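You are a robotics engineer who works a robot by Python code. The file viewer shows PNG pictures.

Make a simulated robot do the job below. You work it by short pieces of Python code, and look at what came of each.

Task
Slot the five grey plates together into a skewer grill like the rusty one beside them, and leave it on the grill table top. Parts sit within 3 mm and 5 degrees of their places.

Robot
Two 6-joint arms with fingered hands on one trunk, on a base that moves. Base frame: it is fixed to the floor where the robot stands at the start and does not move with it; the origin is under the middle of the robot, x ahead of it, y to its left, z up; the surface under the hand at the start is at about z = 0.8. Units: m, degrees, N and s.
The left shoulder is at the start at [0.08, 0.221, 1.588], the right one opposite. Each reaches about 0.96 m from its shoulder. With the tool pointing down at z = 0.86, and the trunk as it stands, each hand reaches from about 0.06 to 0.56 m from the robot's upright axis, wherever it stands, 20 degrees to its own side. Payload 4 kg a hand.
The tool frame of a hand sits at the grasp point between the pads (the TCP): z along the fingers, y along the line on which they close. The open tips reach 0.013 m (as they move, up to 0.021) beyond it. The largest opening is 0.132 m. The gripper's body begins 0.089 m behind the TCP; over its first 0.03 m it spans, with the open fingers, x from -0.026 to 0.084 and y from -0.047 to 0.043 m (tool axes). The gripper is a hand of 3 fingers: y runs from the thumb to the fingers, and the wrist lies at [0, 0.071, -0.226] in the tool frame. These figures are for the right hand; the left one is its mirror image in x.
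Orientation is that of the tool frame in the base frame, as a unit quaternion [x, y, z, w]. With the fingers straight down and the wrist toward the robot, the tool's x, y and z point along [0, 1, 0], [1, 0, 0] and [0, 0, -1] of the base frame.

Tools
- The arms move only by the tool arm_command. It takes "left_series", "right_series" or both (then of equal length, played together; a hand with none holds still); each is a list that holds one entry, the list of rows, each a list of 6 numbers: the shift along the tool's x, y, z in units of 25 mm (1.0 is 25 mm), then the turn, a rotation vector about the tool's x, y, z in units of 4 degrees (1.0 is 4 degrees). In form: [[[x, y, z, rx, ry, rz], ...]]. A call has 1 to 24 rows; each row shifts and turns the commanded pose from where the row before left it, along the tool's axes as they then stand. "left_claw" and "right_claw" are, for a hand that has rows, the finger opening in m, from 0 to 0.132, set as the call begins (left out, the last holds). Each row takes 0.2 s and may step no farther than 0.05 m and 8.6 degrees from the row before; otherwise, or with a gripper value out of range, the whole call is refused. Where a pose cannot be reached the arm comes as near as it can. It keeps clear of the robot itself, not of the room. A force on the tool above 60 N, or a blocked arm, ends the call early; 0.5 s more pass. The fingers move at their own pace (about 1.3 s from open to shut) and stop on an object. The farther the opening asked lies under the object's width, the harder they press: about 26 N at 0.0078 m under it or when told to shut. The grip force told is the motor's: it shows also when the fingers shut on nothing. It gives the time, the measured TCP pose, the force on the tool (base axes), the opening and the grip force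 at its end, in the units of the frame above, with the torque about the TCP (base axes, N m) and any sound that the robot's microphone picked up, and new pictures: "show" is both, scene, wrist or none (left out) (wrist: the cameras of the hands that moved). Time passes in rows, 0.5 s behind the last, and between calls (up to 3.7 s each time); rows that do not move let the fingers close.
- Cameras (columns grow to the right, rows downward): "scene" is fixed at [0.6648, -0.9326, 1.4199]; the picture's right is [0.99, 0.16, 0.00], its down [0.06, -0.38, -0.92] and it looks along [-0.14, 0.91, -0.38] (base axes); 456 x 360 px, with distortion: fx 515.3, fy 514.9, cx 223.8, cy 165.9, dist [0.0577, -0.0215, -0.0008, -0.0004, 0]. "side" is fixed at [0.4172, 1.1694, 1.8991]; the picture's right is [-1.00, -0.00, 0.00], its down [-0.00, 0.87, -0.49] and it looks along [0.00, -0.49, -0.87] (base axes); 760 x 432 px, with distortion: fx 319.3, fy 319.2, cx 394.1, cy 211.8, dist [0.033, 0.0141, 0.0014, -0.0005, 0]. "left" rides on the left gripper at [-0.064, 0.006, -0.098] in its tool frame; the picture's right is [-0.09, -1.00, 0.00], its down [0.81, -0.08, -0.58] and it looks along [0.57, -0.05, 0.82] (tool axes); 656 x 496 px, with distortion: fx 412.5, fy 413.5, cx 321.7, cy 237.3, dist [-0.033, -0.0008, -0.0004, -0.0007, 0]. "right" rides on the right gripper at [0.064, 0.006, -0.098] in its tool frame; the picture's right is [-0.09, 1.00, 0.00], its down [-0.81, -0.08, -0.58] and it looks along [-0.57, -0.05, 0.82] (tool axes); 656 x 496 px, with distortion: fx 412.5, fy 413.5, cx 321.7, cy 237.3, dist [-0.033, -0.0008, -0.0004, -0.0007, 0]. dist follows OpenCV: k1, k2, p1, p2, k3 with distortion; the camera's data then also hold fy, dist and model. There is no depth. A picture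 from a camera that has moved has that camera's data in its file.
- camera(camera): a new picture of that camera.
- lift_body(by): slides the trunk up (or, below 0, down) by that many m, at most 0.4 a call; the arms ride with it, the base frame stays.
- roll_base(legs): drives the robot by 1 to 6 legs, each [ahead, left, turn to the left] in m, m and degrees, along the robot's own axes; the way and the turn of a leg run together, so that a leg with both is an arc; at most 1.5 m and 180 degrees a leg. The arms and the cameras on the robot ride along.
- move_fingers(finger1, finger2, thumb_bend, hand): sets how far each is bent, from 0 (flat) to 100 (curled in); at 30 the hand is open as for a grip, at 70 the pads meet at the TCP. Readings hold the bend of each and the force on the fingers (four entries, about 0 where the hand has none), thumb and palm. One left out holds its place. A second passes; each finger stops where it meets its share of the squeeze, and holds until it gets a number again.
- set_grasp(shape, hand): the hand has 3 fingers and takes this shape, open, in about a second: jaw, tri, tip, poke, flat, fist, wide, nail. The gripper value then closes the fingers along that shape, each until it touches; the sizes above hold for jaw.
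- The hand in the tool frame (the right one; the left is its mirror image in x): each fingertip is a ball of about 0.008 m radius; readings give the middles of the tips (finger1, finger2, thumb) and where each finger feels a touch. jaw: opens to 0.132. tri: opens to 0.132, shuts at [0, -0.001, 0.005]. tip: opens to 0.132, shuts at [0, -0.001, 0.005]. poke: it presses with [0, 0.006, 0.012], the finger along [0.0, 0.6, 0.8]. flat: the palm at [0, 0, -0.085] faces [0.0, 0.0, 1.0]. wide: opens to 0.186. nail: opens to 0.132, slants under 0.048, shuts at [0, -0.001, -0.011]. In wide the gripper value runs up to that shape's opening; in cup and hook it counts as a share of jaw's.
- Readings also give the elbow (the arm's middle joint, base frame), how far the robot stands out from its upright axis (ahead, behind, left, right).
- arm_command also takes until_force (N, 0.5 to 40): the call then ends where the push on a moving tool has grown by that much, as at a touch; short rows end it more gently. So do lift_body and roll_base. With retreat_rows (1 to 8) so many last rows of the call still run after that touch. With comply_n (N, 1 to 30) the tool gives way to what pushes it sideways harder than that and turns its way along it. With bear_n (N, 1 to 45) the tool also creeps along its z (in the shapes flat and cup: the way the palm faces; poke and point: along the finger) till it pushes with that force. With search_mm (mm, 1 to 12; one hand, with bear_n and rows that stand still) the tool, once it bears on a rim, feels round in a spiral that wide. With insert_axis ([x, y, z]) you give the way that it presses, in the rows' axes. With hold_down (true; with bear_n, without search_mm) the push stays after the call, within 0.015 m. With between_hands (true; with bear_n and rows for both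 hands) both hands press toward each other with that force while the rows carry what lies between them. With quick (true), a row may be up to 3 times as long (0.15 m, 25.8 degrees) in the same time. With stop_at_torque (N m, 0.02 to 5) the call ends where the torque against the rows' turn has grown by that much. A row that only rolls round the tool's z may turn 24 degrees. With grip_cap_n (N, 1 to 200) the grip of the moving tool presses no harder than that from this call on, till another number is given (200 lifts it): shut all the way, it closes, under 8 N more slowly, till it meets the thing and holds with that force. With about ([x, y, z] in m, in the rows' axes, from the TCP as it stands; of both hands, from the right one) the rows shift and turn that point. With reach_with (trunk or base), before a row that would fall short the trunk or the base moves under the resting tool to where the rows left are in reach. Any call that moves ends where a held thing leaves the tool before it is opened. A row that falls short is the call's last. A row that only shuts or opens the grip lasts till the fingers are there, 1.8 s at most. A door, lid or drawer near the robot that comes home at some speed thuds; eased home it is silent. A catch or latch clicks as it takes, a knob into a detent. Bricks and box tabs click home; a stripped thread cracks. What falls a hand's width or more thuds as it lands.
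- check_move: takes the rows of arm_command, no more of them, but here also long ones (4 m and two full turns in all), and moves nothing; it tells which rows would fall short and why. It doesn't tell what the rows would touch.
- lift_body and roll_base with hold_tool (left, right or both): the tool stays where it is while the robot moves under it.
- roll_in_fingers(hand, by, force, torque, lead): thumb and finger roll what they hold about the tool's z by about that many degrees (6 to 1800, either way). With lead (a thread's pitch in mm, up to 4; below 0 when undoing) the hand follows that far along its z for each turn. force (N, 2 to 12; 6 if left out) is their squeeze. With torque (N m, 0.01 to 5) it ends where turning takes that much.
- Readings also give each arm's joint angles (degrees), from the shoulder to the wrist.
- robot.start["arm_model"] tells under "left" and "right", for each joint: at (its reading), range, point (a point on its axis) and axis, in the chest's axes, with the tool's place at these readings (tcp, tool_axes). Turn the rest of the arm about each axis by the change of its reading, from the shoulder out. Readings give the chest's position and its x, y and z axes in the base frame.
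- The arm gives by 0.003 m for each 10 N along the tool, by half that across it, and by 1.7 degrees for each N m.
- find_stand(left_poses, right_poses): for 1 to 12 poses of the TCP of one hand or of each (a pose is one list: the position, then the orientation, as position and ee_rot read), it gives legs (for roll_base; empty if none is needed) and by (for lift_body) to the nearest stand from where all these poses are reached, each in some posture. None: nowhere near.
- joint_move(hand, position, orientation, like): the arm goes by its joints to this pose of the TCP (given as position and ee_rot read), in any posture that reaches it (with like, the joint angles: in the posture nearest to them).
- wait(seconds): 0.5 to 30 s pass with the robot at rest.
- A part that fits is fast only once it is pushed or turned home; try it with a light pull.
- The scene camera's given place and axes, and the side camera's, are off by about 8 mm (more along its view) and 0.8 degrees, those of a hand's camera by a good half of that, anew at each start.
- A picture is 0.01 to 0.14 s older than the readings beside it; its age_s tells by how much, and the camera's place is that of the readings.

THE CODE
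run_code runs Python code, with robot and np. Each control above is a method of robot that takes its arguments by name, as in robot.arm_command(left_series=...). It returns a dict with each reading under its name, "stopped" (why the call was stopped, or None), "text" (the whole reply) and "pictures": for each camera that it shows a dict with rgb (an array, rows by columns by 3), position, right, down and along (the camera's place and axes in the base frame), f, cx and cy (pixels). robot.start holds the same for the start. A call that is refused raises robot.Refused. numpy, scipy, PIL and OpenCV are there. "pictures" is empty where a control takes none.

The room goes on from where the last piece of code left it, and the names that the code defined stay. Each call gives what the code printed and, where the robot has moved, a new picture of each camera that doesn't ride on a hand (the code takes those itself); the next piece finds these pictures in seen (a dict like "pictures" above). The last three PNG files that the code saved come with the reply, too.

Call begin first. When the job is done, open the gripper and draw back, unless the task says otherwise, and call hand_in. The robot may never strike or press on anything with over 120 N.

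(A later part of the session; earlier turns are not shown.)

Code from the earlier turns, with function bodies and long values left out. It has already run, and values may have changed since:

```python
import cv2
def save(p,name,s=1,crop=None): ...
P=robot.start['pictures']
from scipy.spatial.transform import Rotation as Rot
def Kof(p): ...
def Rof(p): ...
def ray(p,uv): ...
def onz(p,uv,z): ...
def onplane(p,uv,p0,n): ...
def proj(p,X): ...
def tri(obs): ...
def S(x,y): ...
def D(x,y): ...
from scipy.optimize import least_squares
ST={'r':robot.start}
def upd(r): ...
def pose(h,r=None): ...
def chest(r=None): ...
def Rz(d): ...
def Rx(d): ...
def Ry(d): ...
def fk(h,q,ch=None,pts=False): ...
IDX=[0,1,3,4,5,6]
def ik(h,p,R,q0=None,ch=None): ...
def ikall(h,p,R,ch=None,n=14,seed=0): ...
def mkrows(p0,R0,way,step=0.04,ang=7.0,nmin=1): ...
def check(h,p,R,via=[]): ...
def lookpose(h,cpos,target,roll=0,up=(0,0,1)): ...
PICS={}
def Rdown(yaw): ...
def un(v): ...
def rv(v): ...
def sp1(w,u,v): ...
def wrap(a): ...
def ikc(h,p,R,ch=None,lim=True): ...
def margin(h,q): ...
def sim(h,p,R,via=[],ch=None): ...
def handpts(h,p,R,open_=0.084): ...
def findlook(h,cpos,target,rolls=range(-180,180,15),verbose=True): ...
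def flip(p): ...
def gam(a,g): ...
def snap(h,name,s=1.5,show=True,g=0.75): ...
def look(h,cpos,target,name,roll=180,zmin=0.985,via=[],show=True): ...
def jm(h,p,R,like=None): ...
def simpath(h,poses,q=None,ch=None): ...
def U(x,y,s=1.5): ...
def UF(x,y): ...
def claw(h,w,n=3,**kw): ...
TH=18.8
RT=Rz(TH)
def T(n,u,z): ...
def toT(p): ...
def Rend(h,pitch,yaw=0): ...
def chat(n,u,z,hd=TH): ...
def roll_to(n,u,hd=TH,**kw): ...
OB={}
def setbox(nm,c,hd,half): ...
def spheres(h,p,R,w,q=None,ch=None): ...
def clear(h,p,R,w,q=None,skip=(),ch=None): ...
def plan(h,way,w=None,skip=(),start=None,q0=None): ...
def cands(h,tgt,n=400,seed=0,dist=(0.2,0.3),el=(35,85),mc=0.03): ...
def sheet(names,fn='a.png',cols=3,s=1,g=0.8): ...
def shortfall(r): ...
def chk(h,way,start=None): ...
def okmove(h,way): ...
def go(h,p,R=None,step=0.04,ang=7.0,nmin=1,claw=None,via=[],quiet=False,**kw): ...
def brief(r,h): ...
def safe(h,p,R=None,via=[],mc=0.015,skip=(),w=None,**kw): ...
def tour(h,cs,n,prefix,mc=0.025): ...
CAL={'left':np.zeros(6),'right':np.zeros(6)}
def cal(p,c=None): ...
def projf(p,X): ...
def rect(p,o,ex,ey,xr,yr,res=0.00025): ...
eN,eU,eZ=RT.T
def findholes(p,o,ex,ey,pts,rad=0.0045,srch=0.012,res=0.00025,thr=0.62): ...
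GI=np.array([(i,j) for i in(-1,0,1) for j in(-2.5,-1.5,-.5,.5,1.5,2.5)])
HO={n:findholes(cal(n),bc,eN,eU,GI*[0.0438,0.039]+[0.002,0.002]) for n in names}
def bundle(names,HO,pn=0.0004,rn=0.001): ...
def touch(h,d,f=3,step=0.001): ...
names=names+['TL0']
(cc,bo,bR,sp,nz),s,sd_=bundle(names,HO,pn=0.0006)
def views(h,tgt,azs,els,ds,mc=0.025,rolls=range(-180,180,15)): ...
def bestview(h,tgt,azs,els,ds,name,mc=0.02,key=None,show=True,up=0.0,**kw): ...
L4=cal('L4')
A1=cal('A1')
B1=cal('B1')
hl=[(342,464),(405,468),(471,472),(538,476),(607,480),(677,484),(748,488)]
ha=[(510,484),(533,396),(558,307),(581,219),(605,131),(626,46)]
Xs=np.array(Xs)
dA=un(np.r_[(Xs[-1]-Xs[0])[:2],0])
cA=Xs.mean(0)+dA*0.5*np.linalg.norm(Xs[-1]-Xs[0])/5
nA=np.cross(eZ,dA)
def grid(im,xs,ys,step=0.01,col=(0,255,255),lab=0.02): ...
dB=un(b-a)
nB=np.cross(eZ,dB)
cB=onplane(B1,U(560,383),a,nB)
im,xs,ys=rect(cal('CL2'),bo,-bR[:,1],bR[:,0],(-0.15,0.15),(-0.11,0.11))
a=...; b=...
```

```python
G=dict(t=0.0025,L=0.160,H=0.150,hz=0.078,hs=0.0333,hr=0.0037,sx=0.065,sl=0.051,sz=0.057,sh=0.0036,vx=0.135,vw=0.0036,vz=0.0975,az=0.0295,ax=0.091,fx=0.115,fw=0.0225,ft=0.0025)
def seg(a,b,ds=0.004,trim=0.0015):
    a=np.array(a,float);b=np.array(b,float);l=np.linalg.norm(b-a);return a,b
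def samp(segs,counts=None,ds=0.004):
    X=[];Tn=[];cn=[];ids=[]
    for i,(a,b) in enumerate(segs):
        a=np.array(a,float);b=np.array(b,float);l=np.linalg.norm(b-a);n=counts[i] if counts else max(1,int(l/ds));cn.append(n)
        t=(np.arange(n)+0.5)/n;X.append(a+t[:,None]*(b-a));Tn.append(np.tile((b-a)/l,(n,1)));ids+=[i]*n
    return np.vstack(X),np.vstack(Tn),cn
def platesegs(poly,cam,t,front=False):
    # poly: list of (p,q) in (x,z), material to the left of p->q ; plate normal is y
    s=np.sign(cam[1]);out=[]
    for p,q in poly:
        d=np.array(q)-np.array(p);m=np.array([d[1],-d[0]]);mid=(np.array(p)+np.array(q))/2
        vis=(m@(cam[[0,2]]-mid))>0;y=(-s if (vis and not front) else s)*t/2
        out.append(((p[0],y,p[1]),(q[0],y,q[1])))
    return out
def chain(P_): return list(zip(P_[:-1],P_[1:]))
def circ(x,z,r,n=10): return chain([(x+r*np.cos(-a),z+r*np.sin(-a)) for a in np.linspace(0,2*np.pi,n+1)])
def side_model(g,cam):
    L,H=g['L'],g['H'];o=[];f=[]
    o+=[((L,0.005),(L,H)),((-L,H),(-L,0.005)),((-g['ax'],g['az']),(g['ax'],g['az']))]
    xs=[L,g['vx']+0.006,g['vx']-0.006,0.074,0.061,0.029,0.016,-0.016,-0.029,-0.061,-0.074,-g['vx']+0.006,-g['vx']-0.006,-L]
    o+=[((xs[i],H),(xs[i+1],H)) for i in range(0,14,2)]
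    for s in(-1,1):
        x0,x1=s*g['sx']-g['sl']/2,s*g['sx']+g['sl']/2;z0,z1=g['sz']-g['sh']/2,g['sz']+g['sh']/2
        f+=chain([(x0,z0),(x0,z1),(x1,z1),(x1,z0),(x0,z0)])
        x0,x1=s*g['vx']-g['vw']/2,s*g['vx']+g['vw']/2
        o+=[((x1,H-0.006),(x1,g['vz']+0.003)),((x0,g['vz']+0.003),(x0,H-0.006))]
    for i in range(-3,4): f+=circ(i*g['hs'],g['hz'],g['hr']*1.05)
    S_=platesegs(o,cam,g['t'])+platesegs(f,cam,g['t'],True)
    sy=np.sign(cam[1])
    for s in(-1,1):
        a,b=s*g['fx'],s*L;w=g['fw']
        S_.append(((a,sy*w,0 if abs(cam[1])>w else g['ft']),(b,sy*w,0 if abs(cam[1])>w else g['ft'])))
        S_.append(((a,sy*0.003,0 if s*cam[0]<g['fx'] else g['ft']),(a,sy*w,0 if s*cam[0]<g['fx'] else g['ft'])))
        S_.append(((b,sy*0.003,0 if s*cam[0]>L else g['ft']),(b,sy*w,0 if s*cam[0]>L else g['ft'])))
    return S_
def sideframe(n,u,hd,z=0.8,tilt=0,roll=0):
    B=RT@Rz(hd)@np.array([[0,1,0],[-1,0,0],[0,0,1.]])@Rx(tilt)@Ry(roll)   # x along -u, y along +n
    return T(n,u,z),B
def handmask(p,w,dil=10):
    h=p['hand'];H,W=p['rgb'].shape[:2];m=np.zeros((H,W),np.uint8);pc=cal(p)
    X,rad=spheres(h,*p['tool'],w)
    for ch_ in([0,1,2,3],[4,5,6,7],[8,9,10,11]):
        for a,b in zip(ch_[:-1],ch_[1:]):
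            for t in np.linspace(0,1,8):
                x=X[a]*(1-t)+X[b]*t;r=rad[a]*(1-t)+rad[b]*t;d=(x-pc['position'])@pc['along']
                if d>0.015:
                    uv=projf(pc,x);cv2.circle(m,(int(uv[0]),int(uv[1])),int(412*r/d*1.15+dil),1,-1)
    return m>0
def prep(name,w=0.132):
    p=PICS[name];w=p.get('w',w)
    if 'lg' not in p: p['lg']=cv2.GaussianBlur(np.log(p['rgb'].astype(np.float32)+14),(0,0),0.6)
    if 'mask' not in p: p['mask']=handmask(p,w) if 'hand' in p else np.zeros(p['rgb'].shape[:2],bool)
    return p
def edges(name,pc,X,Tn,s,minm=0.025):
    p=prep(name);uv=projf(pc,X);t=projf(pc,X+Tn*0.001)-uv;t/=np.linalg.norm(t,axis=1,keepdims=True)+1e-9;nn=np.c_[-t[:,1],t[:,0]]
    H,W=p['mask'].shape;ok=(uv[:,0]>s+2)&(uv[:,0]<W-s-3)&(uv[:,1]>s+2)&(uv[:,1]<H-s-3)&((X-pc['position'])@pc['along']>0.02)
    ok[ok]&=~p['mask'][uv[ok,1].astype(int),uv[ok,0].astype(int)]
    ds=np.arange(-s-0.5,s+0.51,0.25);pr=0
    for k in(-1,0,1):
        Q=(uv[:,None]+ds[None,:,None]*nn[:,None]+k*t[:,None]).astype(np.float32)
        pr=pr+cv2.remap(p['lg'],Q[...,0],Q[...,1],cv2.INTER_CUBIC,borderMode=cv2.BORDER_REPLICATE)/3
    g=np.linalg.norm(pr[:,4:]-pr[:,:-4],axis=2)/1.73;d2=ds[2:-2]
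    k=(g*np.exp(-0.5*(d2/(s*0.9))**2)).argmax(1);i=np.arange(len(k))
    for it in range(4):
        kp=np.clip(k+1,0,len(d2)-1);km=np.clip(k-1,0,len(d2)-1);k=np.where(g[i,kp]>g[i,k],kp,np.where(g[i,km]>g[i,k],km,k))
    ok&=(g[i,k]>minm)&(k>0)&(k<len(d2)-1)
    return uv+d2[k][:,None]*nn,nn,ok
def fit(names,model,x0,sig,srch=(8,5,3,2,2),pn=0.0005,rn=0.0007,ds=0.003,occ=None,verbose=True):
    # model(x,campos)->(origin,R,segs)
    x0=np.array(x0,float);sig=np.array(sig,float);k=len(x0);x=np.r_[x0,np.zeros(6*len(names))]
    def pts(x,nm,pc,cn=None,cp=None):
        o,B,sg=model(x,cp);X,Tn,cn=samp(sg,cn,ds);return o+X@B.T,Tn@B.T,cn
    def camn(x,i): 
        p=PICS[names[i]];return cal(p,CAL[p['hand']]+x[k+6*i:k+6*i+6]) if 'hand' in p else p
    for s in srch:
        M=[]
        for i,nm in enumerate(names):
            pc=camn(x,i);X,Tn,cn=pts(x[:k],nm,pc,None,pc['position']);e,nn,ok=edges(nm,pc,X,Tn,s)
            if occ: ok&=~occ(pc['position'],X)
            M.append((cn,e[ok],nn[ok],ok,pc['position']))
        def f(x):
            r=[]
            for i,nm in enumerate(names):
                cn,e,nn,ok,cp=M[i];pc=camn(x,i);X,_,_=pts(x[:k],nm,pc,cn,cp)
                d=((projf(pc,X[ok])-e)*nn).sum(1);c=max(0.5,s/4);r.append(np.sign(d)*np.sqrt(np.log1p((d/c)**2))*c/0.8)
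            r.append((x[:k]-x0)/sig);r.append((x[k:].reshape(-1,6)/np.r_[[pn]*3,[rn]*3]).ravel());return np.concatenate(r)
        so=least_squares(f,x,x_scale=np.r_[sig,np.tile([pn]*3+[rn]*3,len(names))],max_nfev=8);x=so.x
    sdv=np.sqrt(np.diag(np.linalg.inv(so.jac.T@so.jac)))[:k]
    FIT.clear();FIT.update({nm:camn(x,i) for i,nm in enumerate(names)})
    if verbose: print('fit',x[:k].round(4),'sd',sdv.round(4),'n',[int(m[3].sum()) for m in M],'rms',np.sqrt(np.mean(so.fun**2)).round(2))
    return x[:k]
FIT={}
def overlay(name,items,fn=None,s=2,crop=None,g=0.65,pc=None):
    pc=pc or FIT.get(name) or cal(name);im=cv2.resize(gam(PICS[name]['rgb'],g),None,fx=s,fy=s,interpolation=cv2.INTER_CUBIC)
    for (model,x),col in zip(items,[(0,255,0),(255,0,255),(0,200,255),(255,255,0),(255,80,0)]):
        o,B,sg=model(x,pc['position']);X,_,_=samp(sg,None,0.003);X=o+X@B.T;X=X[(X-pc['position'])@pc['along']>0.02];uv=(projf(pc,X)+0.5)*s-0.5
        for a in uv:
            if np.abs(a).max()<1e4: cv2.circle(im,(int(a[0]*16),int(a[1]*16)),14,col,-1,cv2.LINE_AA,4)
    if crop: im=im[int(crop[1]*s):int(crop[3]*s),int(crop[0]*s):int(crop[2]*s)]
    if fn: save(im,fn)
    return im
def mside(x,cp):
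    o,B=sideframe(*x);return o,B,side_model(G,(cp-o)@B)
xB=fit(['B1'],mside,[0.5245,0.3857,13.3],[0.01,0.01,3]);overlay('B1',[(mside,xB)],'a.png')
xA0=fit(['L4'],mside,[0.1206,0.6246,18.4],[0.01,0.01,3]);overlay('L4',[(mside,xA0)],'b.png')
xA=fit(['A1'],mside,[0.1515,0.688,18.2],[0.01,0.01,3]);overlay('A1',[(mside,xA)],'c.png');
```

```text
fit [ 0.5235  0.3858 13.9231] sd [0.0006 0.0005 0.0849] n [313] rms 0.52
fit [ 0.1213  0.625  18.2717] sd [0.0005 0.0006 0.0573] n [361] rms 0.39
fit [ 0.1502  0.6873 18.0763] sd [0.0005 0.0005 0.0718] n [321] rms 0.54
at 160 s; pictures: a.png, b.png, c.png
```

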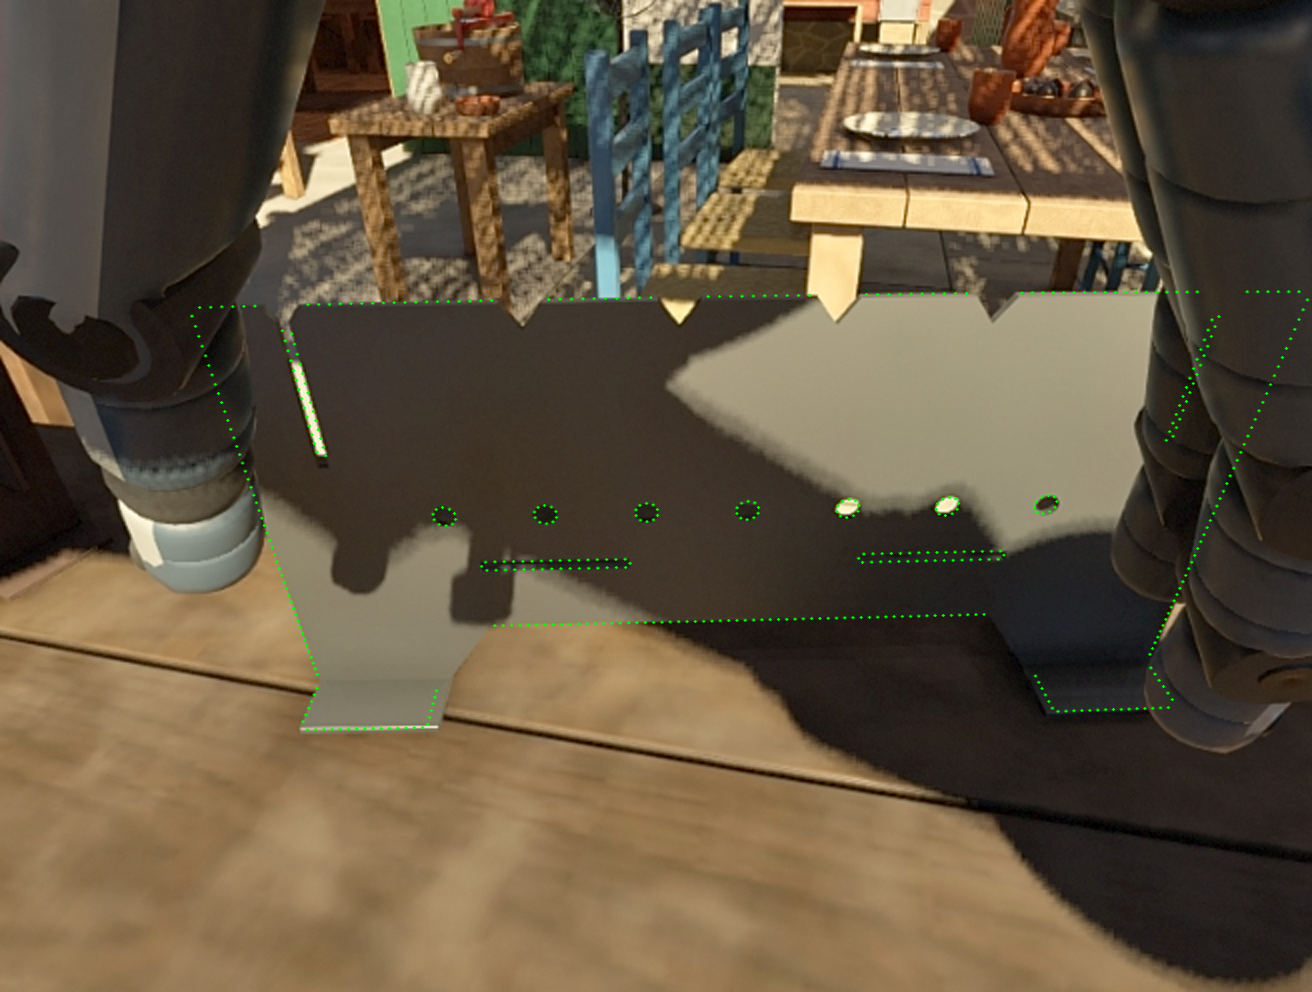

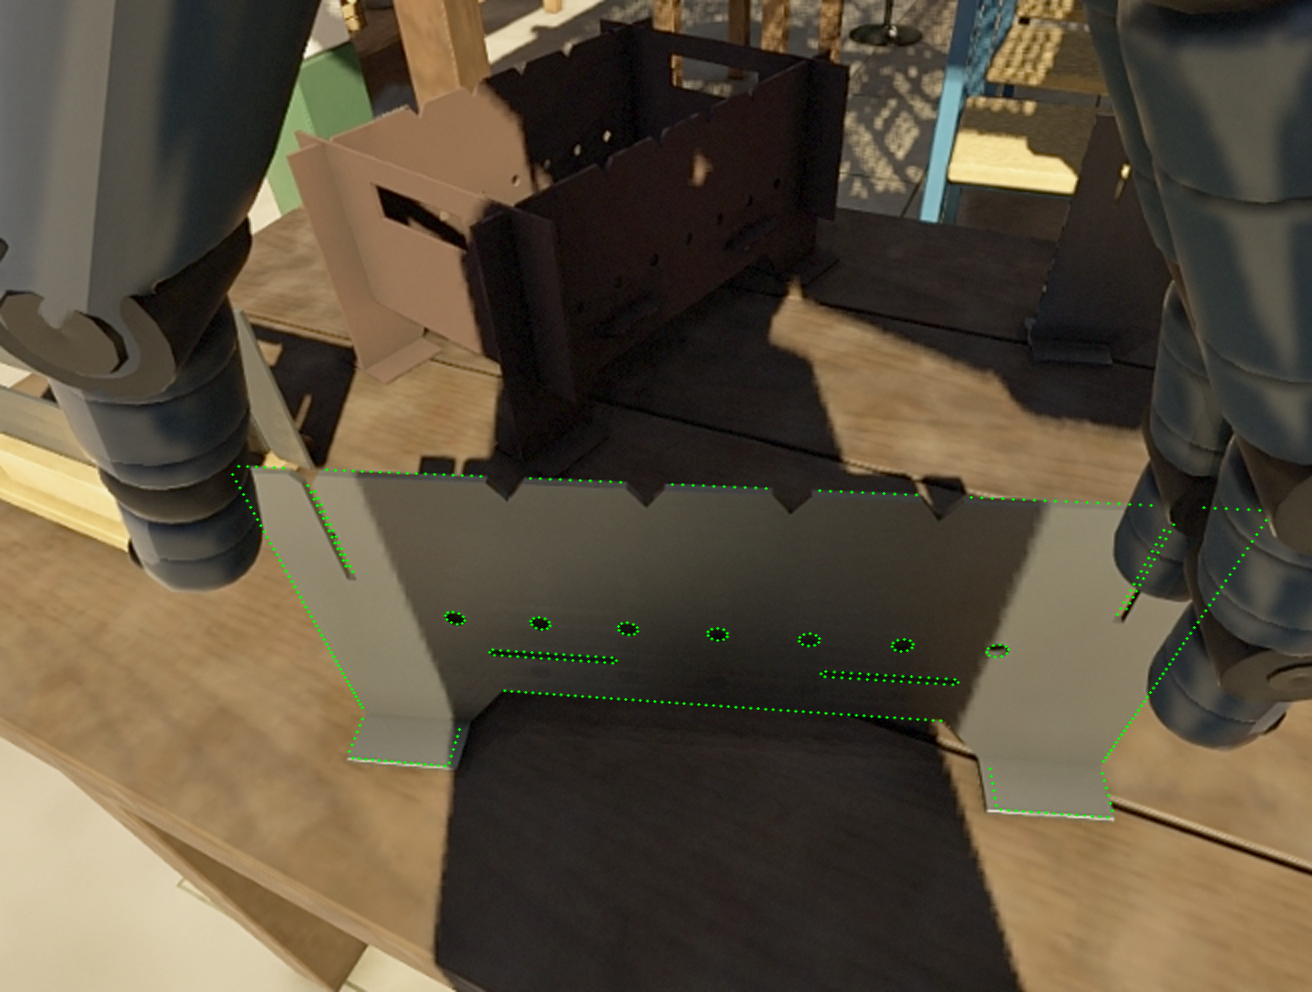

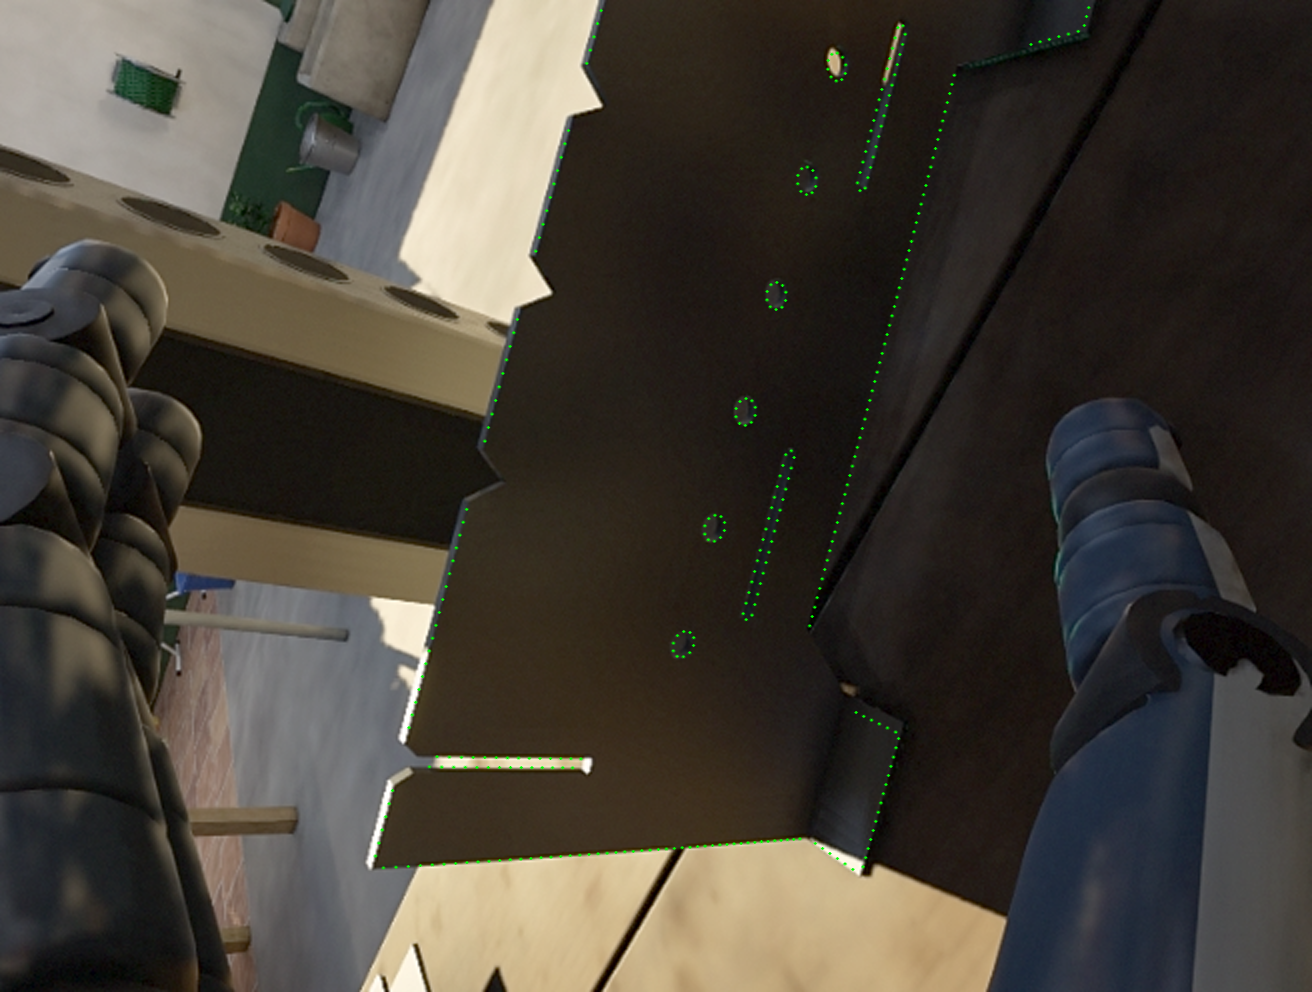

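```python
G['fx']=0.110;G['fw']=0.0235
def obside(nm,x): setbox(nm,T(x[0],x[1],0.875),TH+x[2],(0.002,0.161,0.075));setbox(nm+'f',T(x[0],x[1],0.801),TH+x[2],(0.024,0.161,0.002))
obside('A',xA);obside('B',xB)
c,C=chest();print(c)
for dz in(0,-0.05,-0.1,-0.15):
    ch=(c+[0,0,dz],C)
    print(dz,[[(q[IDX].round().astype(int).tolist()) for q in ikc('left',p,R,ch) if q[5]<0] for p,R in[(T(xB[0],xB[1],1.0),Rdown(TH+180+xB[2])),(T(xB[0],xB[1],0.925),Rdown(TH+180+xB[2])),(T(0.437,0.38,0.925),Rdown(TH+180)),pose('left')]],ikc('right',*pose('right'),ch))
```

```text
[0.0861 0.19   1.5662]
0 [[], [], [[-29, 36, 37, -28, -40, -134]], [[-38, 37, 39, -41, -96, -35]]] [array([  61.3131,   39.4716,    0.    ,   41.3959,    2.2107,  -84.9944, -151.9759])]
-0.05 [[[-26, 53, 28, -31, -52, -127]], [], [[-29, 32, 53, -23, -51, -142]], [[-38, 34, 53, -42, -105, -42]]] [array([  61.3022,   37.0795,    0.    ,   54.1151,    2.2135,  -95.3134, -151.568 ])]
-0.1 [[[-26, 49, 43, -28, -62, -134]], [], [[-29, 31, 63, -21, -60, -146]], [[-38, 33, 63, -44, -111, -49]]] [array([  61.2912,   36.8672,    0.    ,   62.819 ,    2.271 , -103.7981, -151.2212])]
-0.15 [[[-26, 49, 51, -26, -70, -138]], [[-26, 50, 37, -29, -58, -131]], [[-29, 31, 71, -19, -67, -149]], []] [array([  61.2802,   37.9908,    0.    ,   69.2416,    2.3691, -111.3378, -150.8907])]
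at 160 s; pictures: none, as the robot has not moved
```

```python
key=[('Rpick','right',T(0.109,0.078,0.829),Rend('right',35)),('Lpick','left',T(0.179,0.316,0.829),Rend('left',35)),('Lpre','left',T(0.179,0.35,0.9),Rend('left',35)),
('Rput','right',T(0.325,0.26,0.857),Rend('right',35)),('Lput','left',T(0.395,0.50,0.857),Rend('left',35)),
('Btake','left',T(xB[0],xB[1],0.925),Rdown(TH+194)),('Bup','left',T(xB[0],xB[1],1.0),Rdown(TH+194)),('Atake','left',T(xA[0],xA[1],0.925),Rdown(TH+198)),
('Aput','left',T(0.25,0.38,0.93),Rdown(TH+180)),('push','left',T(0.24,0.38,0.84),Rdown(TH-90)@Ry(25)),('now','left',*pose('left')),('nowR','right',*pose('right'))]
for z in(1.565,1.52,1.47):
    print('chest z',z)
    for nm,h,p,R in key: print('  ',nm,[(q[IDX].round().astype(int).tolist(),round(margin(h,q))) for q in ikc(h,p,R,chat(-0.14,0.42,z)) if q[5]<0])
```

```text
chest z 1.565
   Rpick [([57, -3, 70, 8, -79, -149], 23)]
   Lpick [([-36, -5, 72, 14, -58, -60], 57)]
   Lpre [([-31, -13, 91, 14, -71, -63], 44)]
   Rput [([12, 8, 62, 15, -73, -107], 42)]
   Lput [([1, 21, 43, 17, -65, -98], 41)]
   Btake [([-27, 43, 25, -39, -43, -115], 23)]
   Bup [([-27, 34, 53, -30, -59, -130], 42)]
   Atake [([11, -35, 117, -7, -42, -169], 3)]
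   Aput [([-47, -4, 95, -31, -65, -126], 46)]
   push [([-58, 7, 63, -38, -96, -18], 19)]
   now [([-42, 22, 63, -41, -106, -39], 9)]
   nowR [([67, 29, 60, 2, -93, -157], 15)]
chest z 1.52
   Rpick [([57, -7, 81, 8, -87, -148], 24)]
   Lpick [([-36, -9, 83, 13, -66, -58], 49)]
   Lpre [([-31, -15, 101, 13, -79, -61], 36)]
   Rput [([12, 5, 74, 15, -82, -104], 33)]
   Lput [([1, 16, 59, 16, -76, -95], 39)]
   Btake [([-27, 36, 45, -32, -54, -126], 43)]
   Bup [([-27, 34, 62, -28, -66, -134], 38)]
   Atake [([11, -37, 125, -6, -49, -170], 2)]
   Aput [([-47, -4, 103, -30, -71, -130], 42)]
   push [([-58, 4, 75, -39, -103, -24], 12)]
   now [([-42, 21, 72, -43, -112, -45], 3)]
   nowR [([67, 28, 68, 2, -101, -157], 14)]
chest z 1.47
   Rpick [([57, -9, 92, 8, -96, -147], 19)]
   Lpick [([-36, -11, 94, 13, -74, -56], 41)]
   Lpre [([-31, -15, 110, 13, -87, -59], 28)]
   Rput [([12, 3, 85, 15, -91, -102], 24)]
   Lput [([1, 13, 72, 15, -85, -92], 30)]
   Btake [([-27, 34, 57, -29, -62, -132], 40)]
   Bup [([-27, 34, 69, -26, -73, -138], 34)]
   Atake [([11, -37, 134, -5, -57, -171], 1)]
   Aput [([-47, -3, 110, -28, -78, -134], 37)]
   push [([-58, 2, 86, -41, -110, -30], 5)]
   now []
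   nowR [([67, 29, 76, 2, -109, -157], 6)]
at 160 s; pictures: none, as the robot has not moved
```

```python
safe('left',T(0.36,0.40,1.05),Rdown(TH+194),quiet=True)
r=roll_to(-0.14,0.42)
r=upd(robot.lift_body(by=-0.035));print(r['chest position']);brief(r,'left');brief(r,'right')
gR=Rdown(TH+180+xB[2])
safe('left',T(xB[0],xB[1],1.02),gR,quiet=True)
upd(robot.wait(seconds=0.5));snap('left','B2',show=False)
xB=fit(['B1','B2'],mside,xB,[0.01,0.01,3]);overlay('B2',[(mside,xB)],'a.png',s=1.5);
```

```text
None [-0.1422  0.4231  0.    ] 18.9
[0.1581, 0.1962, 1.5334]
left T [0.4316 0.3827 1.0136] z [ 0.004  0.004 -1.   ] y [-0.97  -0.241 -0.005] F [-0.8  0.1  0.1] M [-0.03  0.01  0.01] w 0.1322 g 0.1 q [-33, 20, 85, -29, -76, -133] 
right T [ 0.2248 -0.22    0.9632] z [-0.007  0.71  -0.704] y [-0.004  0.704  0.71 ] F [-0.6 -0.4 -0.8] M [ 0.02 -0.01 -0.01] w 0.1303 g 0.1 q [62, 40, 40, 2, -84, -152] 
fit [ 0.5241  0.3859 13.6814] sd [0.0004 0.0004 0.0484] n [313, 232] rms 0.58
at 169 s; pictures: scene, side, a.png
```

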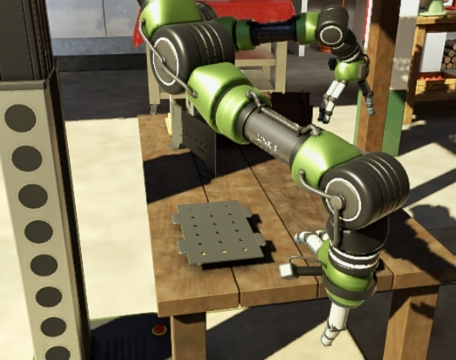

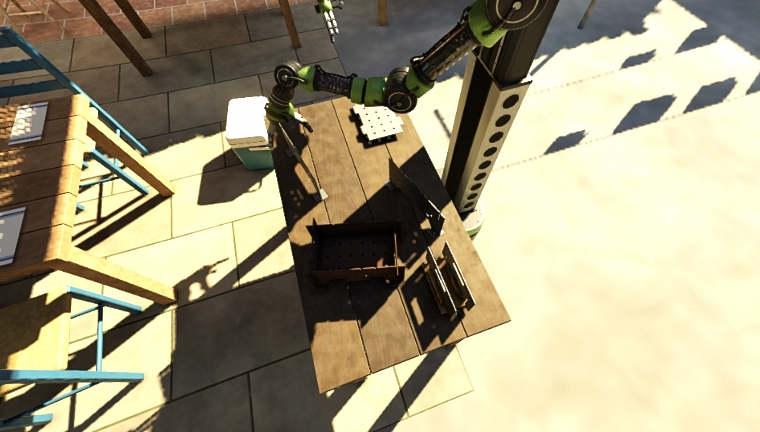

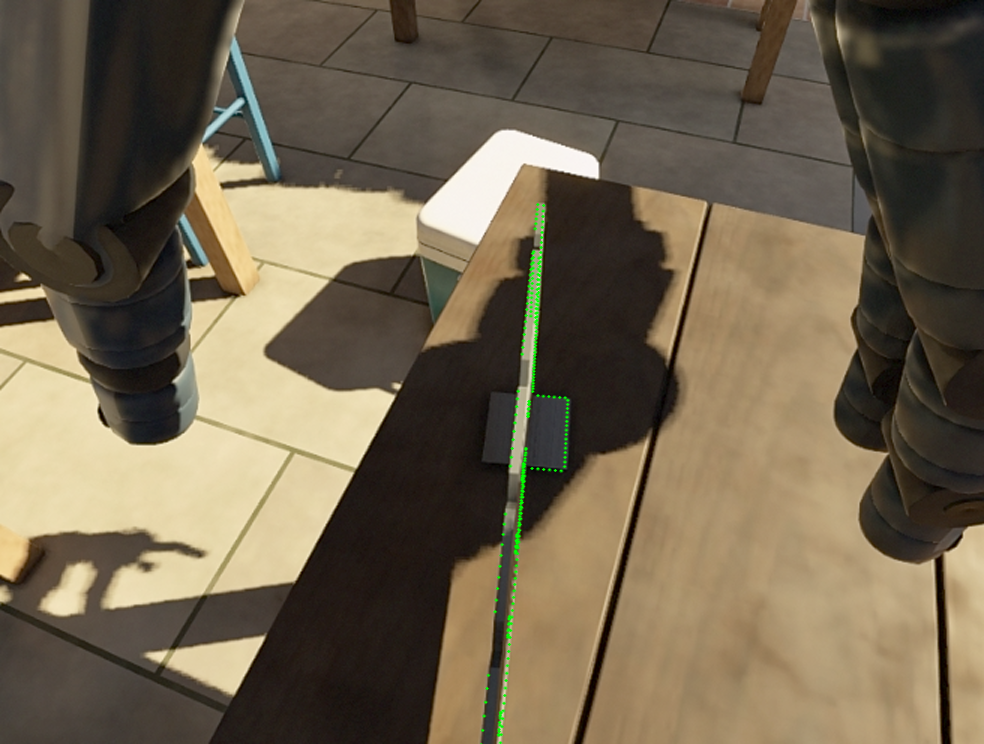

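```python
gR=Rdown(TH+180+xB[2])
safe('left',T(xB[0],xB[1],0.985),gR,claw=0.04,quiet=True)
for i in range(5):
    r=upd(robot.wait(seconds=0.5));print(toT(r['left_position']),r['left_ee_rot'],r['left_joint angles'],toT(r['right_position']))
im,xs,ys=rect(FIT['B2'],T(xB[0],xB[1],0.95),sideframe(*xB)[1][:,0],sideframe(*xB)[1][:,1],(-0.05,0.03),(-0.006,0.006),0.0001);save(grid(gam(im,0.6),xs,ys,0.001,lab=0.005),'a.png',1.5)
safe('left',T(xB[0],xB[1],0.927),gR,mc=0.003,step=0.015)
snap('left','B3')
```

```text
[0.524  0.3869 0.9848] [0.876, -0.483, 0.0, -0.004] [-27.9, 33.1, 0.0, 58.5, -29.1, -62.3, -131.7] [ 0.2263 -0.2212  0.9617]
[0.5239 0.3869 0.9848] [0.876, -0.483, 0.0, -0.004] [-27.9, 33.1, 0.0, 58.6, -29.1, -62.3, -131.7] [ 0.2262 -0.2212  0.9618]
[0.5239 0.3869 0.9849] [0.876, -0.483, 0.0, -0.004] [-27.9, 33.1, 0.0, 58.6, -29.1, -62.3, -131.7] [ 0.2262 -0.2212  0.9618]
[0.5239 0.3869 0.9849] [0.876, -0.483, 0.0, -0.004] [-27.9, 33.1, 0.0, 58.6, -29.1, -62.3, -131.7] [ 0.2262 -0.2212  0.9618]
[0.5239 0.3869 0.9849] [0.876, -0.483, 0.0, -0.004] [-27.9, 33.1, 0.0, 58.6, -29.1, -62.3, -131.7] [ 0.2262 -0.2212  0.9618]
left T [0.5261 0.3864 0.9254] z [ 0.001 -0.001 -1.   ] y [-0.97  -0.241 -0.001] F [0.7 0.2 0.3] M [ 0.01  0.01 -0.02] w 0.0392 g 0.0 q [-28, 36, 43, -33, -52, -124] 
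   err [ 1.7  1.1 -1.6] [-0.06 -0.1   0.29]
at 174 s; pictures: scene, side, a.png, B3.png
```

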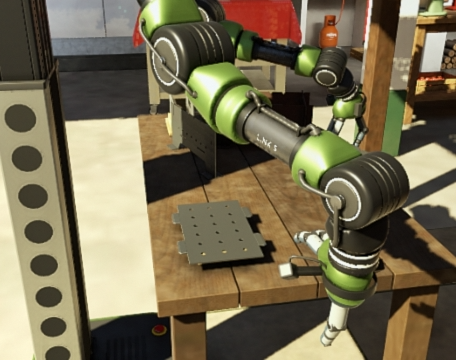

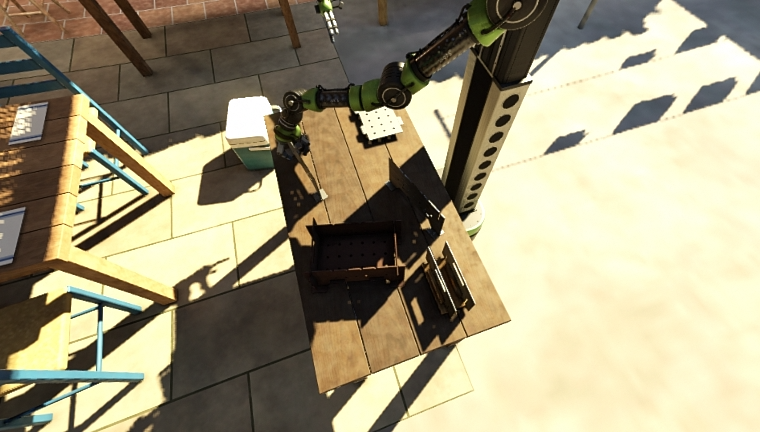

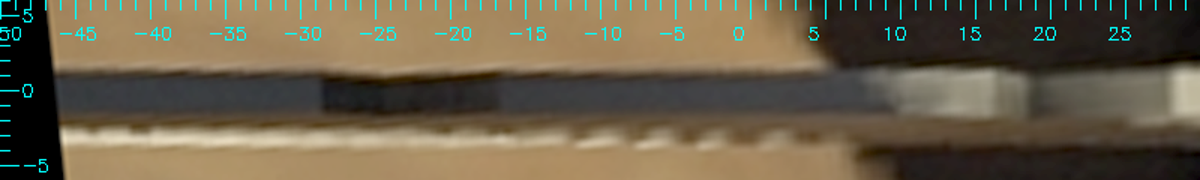

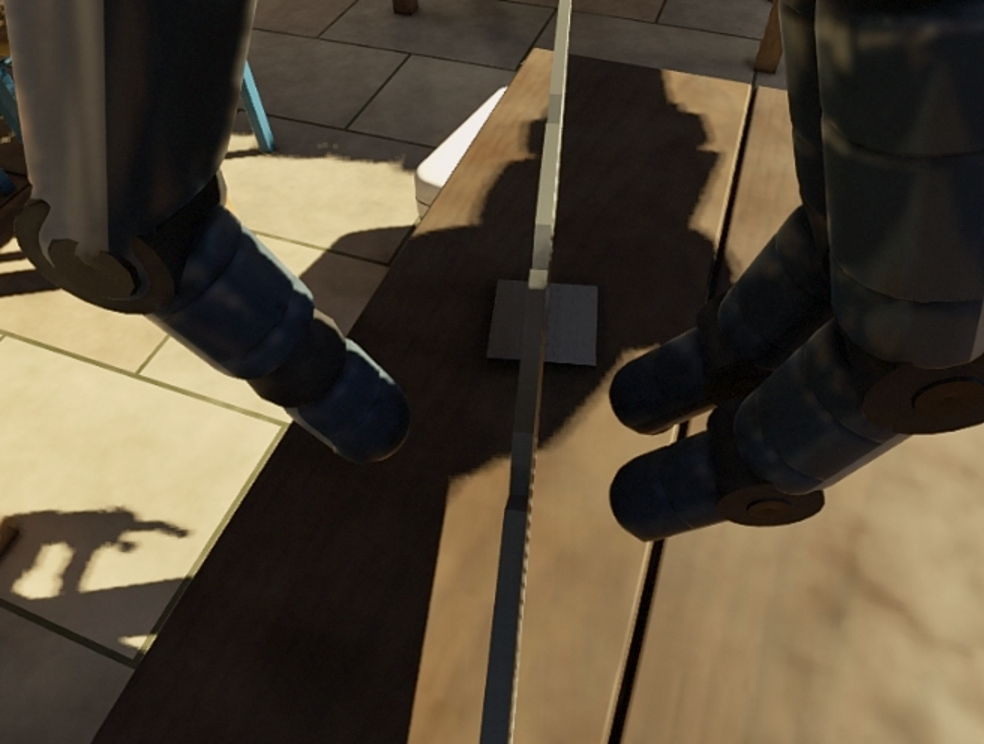

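```python
G['t']=0.003;G['ft']=0.003;G['sh']=0.004;G['vw']=0.004
def shift(h,d,**kw):
    p,R=pose(h);kw.setdefault('quiet',True);return go(h,p+RT@np.array(d,float),R,**kw)
def status(h,sec=0.8):
    r=upd(robot.wait(seconds=sec));p,R=pose(h);Rt=RT.T@R
    print(h,'T',toT(p),'z',Rt[:,2].round(3),'y',Rt[:,1].round(3),'meanF',(np.array(r[h+'_mean force'])@RT).round(2),'M',(np.array(r[h+'_ft_torque'])@RT).round(2),'w',r[h+'_grip_width'],'g',r[h+'_finger_force'],'ff',r[h+'_finger forces'],'touch',r.get(h+'_touch'),[ (k,r[k]) for k in r if 'sound' in k or 'hear' in k]);return r
shift('left',[-0.0013,0,0])
claw('left',0.012,4)
r=claw('left',0.0,6);brief(r,'left');status('left')
r=shift('left',[0,0,0.012],step=0.004,quiet=False);r=status('left');print(r['left_fingertips'])
snap('left','B4')
```

```text
left T [0.5237 0.3866 0.9235] z [ 0.  0. -1.] y [-0.97  -0.241  0.   ] F [-2.1  0.1  0.7] M [-0.06  0.07 -0.06] w 0.0007 g 26.0 q [-28, 36, 43, -33, -52, -124] 
   left_mean force [-0.84, -0.53, -0.15]
   left_touch [[-0.0106, 0.0034, 0.0047], [0.0125, 0.0035, 0.0049], [-0.0001, 0.0, 0.0033]]
   right_mean force [-0.06, 0.06, 0.02]
left T [0.5237 0.3866 0.9235] z [ 0.  0. -1.] y [-0.97  -0.241  0.   ] meanF [-2.25 -0.18 -0.09] M [-0.04  0.03 -0.02] w 0.0007 g 25.8 ff [12.1, 12.5, 0.0, 0.0, 22.5, 0.1] touch [[-0.0108, 0.0038, 0.0052], [0.0125, 0.0031, 0.0054], [-0.0004, 0.0001, 0.0036]] []
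left T [0.5254 0.3848 0.936 ] z [ 0.  0. -1.] y [-0.97  -0.241  0.   ] F [ -0.3   0.2 -10.5] M [-0.   -0.01 -0.04] w 0.0005 g 26.0 q [-28, 35, 47, -32, -54, -126] 
   left_touch [[-0.0125, 0.0029, 0.0036], [0.012, 0.0036, 0.005], [0.0002, -0.0005, 0.0035]]
   err [ 2.2 -1.2  0.5] [0. 0. 0.]
left T [0.5254 0.3849 0.936 ] z [ 0.  0. -1.] y [-0.97  -0.241  0.   ] meanF [ -0.19  -0.13 -10.4 ] M [-0.02  0.03  0.01] w 0.0005 g 26.1 ff [11.1, 11.4, 0.0, 0.1, 21.9, 0.1] touch [[-0.0122, 0.0024, 0.0043], [0.0119, 0.0033, 0.0045], [-0.0004, 0.0004, 0.0027]] []
[[-0.0115, 0.008, 0.0048], [0.0125, 0.007, 0.0045], [-0.0004, -0.0058, 0.0031]]
at 182 s; pictures: scene, side, B4.png
```

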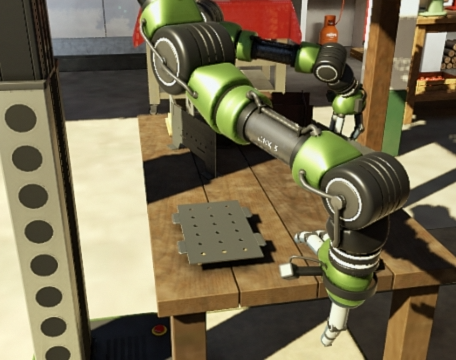

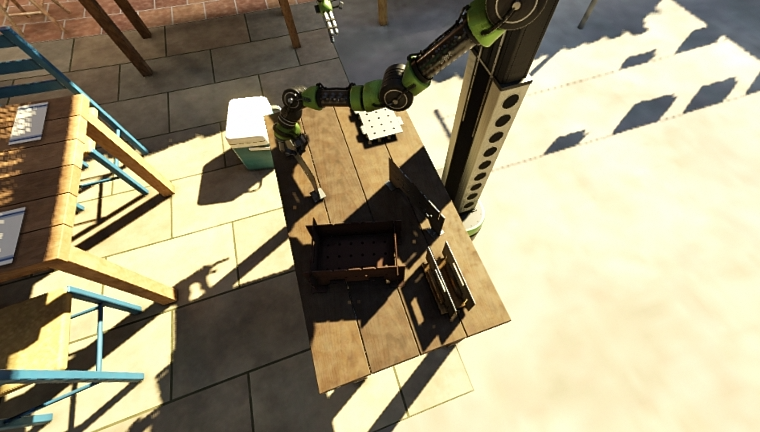

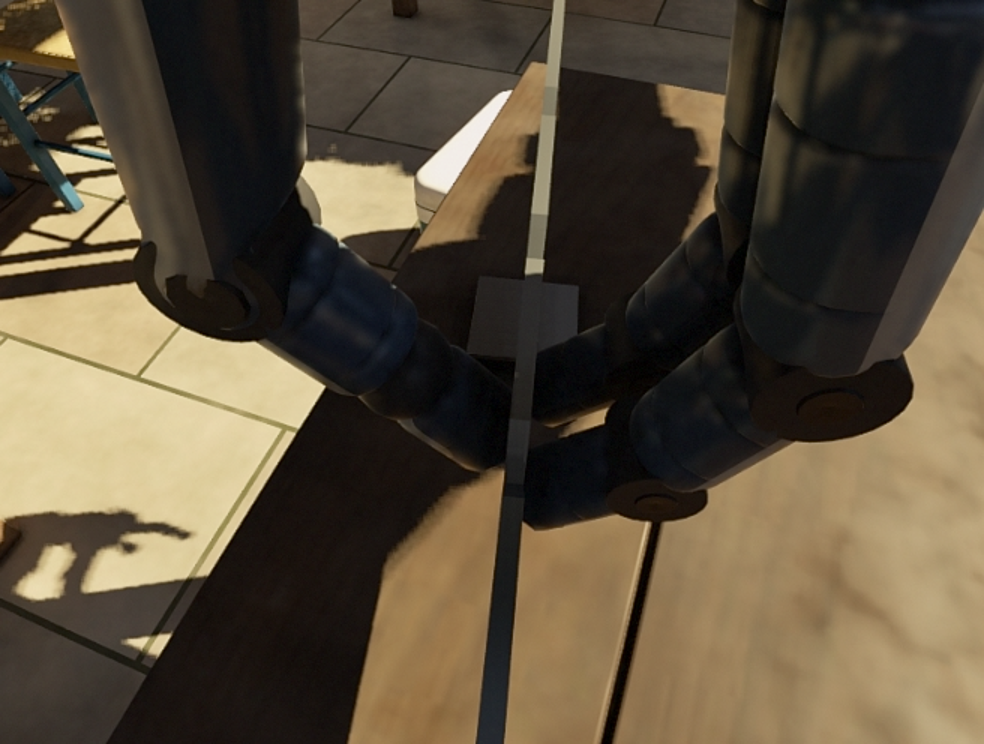

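```python
r=safe('left',T(0.438,0.38,0.936),Rdown(TH+180),skip=('B','Bf'),step=0.008,ang=1.5)
status('left')
def setdown(h,dzmax=0.02,W=10.4,st=0.002,frac=0.25):
    z=0
    while z<dzmax:
        shift(h,[0,0,-st],step=0.001);z+=st
        r=upd(robot.wait(seconds=0.5));F=np.array(r[h+'_mean force'])@RT;print(round(z,4),toT(r[h+'_position']),F.round(1))
        if F[2]>-W*frac: break
    return r
shift('left',[0,0,-0.006],step=0.002)
setdown('left',0.012,st=0.0015);snap('left','B5');
```

```text
left T [0.4382 0.381  0.9366] z [ 0.001 -0.004 -1.   ] y [-1.     0.003 -0.001] F [-0.3 -0.4 -9.7] M [0.01 0.01 0.01] w 0.0004 g 25.9 q [-31, 18, 74, -23, -58, -142] 
   left_touch [[-0.012, 0.0014, 0.005], [0.0109, 0.0019, 0.0052], [0.0007, -0.0001, 0.0029]]
   err [-0.2  1.   0.6] [-0.23 -0.12 -0.16]
left T [0.4378 0.3819 0.9372] z [-0.    -0.003 -1.   ] y [-1.     0.003  0.   ] meanF [  0.24  -0.26 -10.44] M [-0.03  0.02  0.01] w 0.0004 g 25.6 ff [11.1, 11.2, 0.0, 0.1, 21.8, 0.0] touch [[-0.0124, 0.0016, 0.0046], [0.0106, 0.0017, 0.0036], [-0.0007, -0.0008, 0.0022]] []
0.0015 [0.4362 0.382  0.9292] [  0.2   0.1 -10.3]
0.003 [0.4363 0.3804 0.9288] [ -0.2  -0.2 -10.3]
0.0045 [0.4369 0.3803 0.9275] [ -0.1   0.2 -10.3]
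0.006 [0.4365 0.3808 0.9247] [  0.1  -0.1 -10.4]
0.0075 [0.4372 0.3809 0.9244] [ 0.6 -0.2 -8.2]
0.009 [0.4378 0.3807 0.9248] [ 1.1 -0.3 -4.6]
0.0105 [0.4379 0.3812 0.9249] [ 1.4 -0.4 -1.4]
at 194 s; pictures: scene, side, B5.png
```

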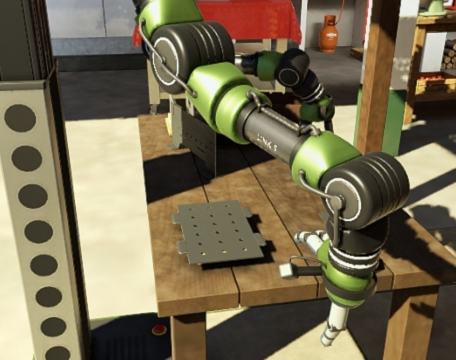

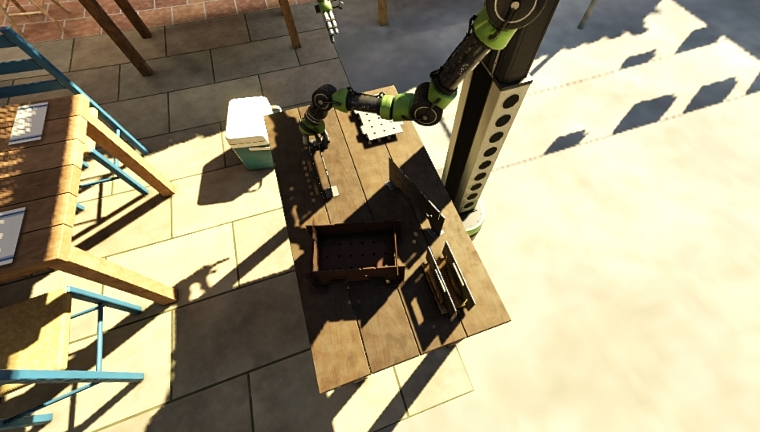

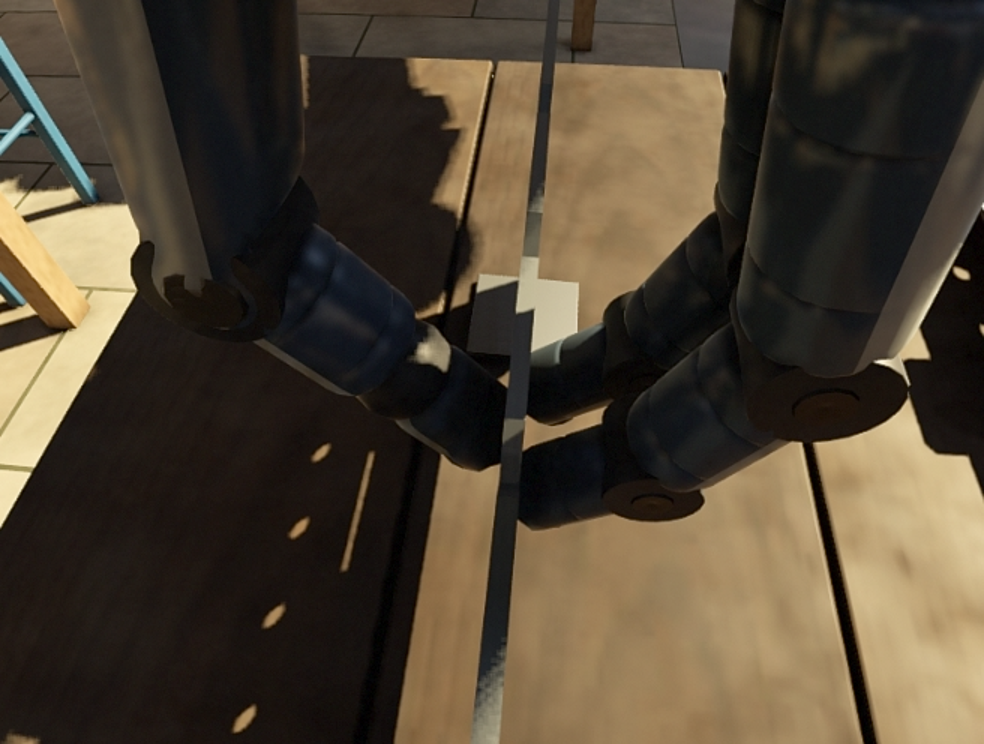

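```python
shift('left',[0.006,0,-0.0012],step=0.002);status('left')
claw('left',0.012,4);r=claw('left',0.045,5);brief(r,'left')
snap('left','B6',show=False);PICS['B6']['w']=0.045
shift('left',[0,0,0.07],step=0.02);claw('left',0.132,4)
xB=fit(['B6'],mside,[0.444,0.381,0],[0.01,0.01,3],srch=(12,8,5,3,2));obside('B',xB)
bestview('left',T(xB[0],xB[1],0.87),[TH+180],[28,35],[0.24],'B7',show=False)
xB=fit(['B7'],mside,xB,[0.01,0.01,3]);obside('B',xB);overlay('B7',[(mside,xB)],'a.png');
```

```text
left T [0.4424 0.3813 0.9236] z [-0.002 -0.004 -1.   ] y [-1.     0.002  0.002] meanF [ 0.38 -0.48 -1.65] M [-0.03  0.07  0.  ] w 0.0011 g 25.9 ff [11.7, 12.4, 0.0, 0.0, 24.3, 0.0] touch [[-0.0118, 0.0023, 0.0052], [0.0106, 0.0016, 0.0042], [-0.0001, -0.0009, 0.0029]] []
left T [0.4418 0.3804 0.9241] z [ 0.002 -0.003 -1.   ] y [-1.     0.002 -0.002] F [1.  0.5 0. ] M [ 0.03 -0.04  0.01] w 0.0449 g 0.1 q [-31, 19, 70, -23, -56, -142] 
   left_mean force [0.08, 0.01, 0.13]
   right_mean force [0.1, -0.03, 0.32]
fit [0.4448 0.3795 2.0721] sd [0.0005 0.0007 0.0606] n [165] rms 0.69
B7 (198.8, 35, -15, 0.24)
fit [0.4424 0.3806 0.274 ] sd [0.0005 0.0005 0.0715] n [287] rms 0.41
at 209 s; pictures: scene, side, a.png
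```

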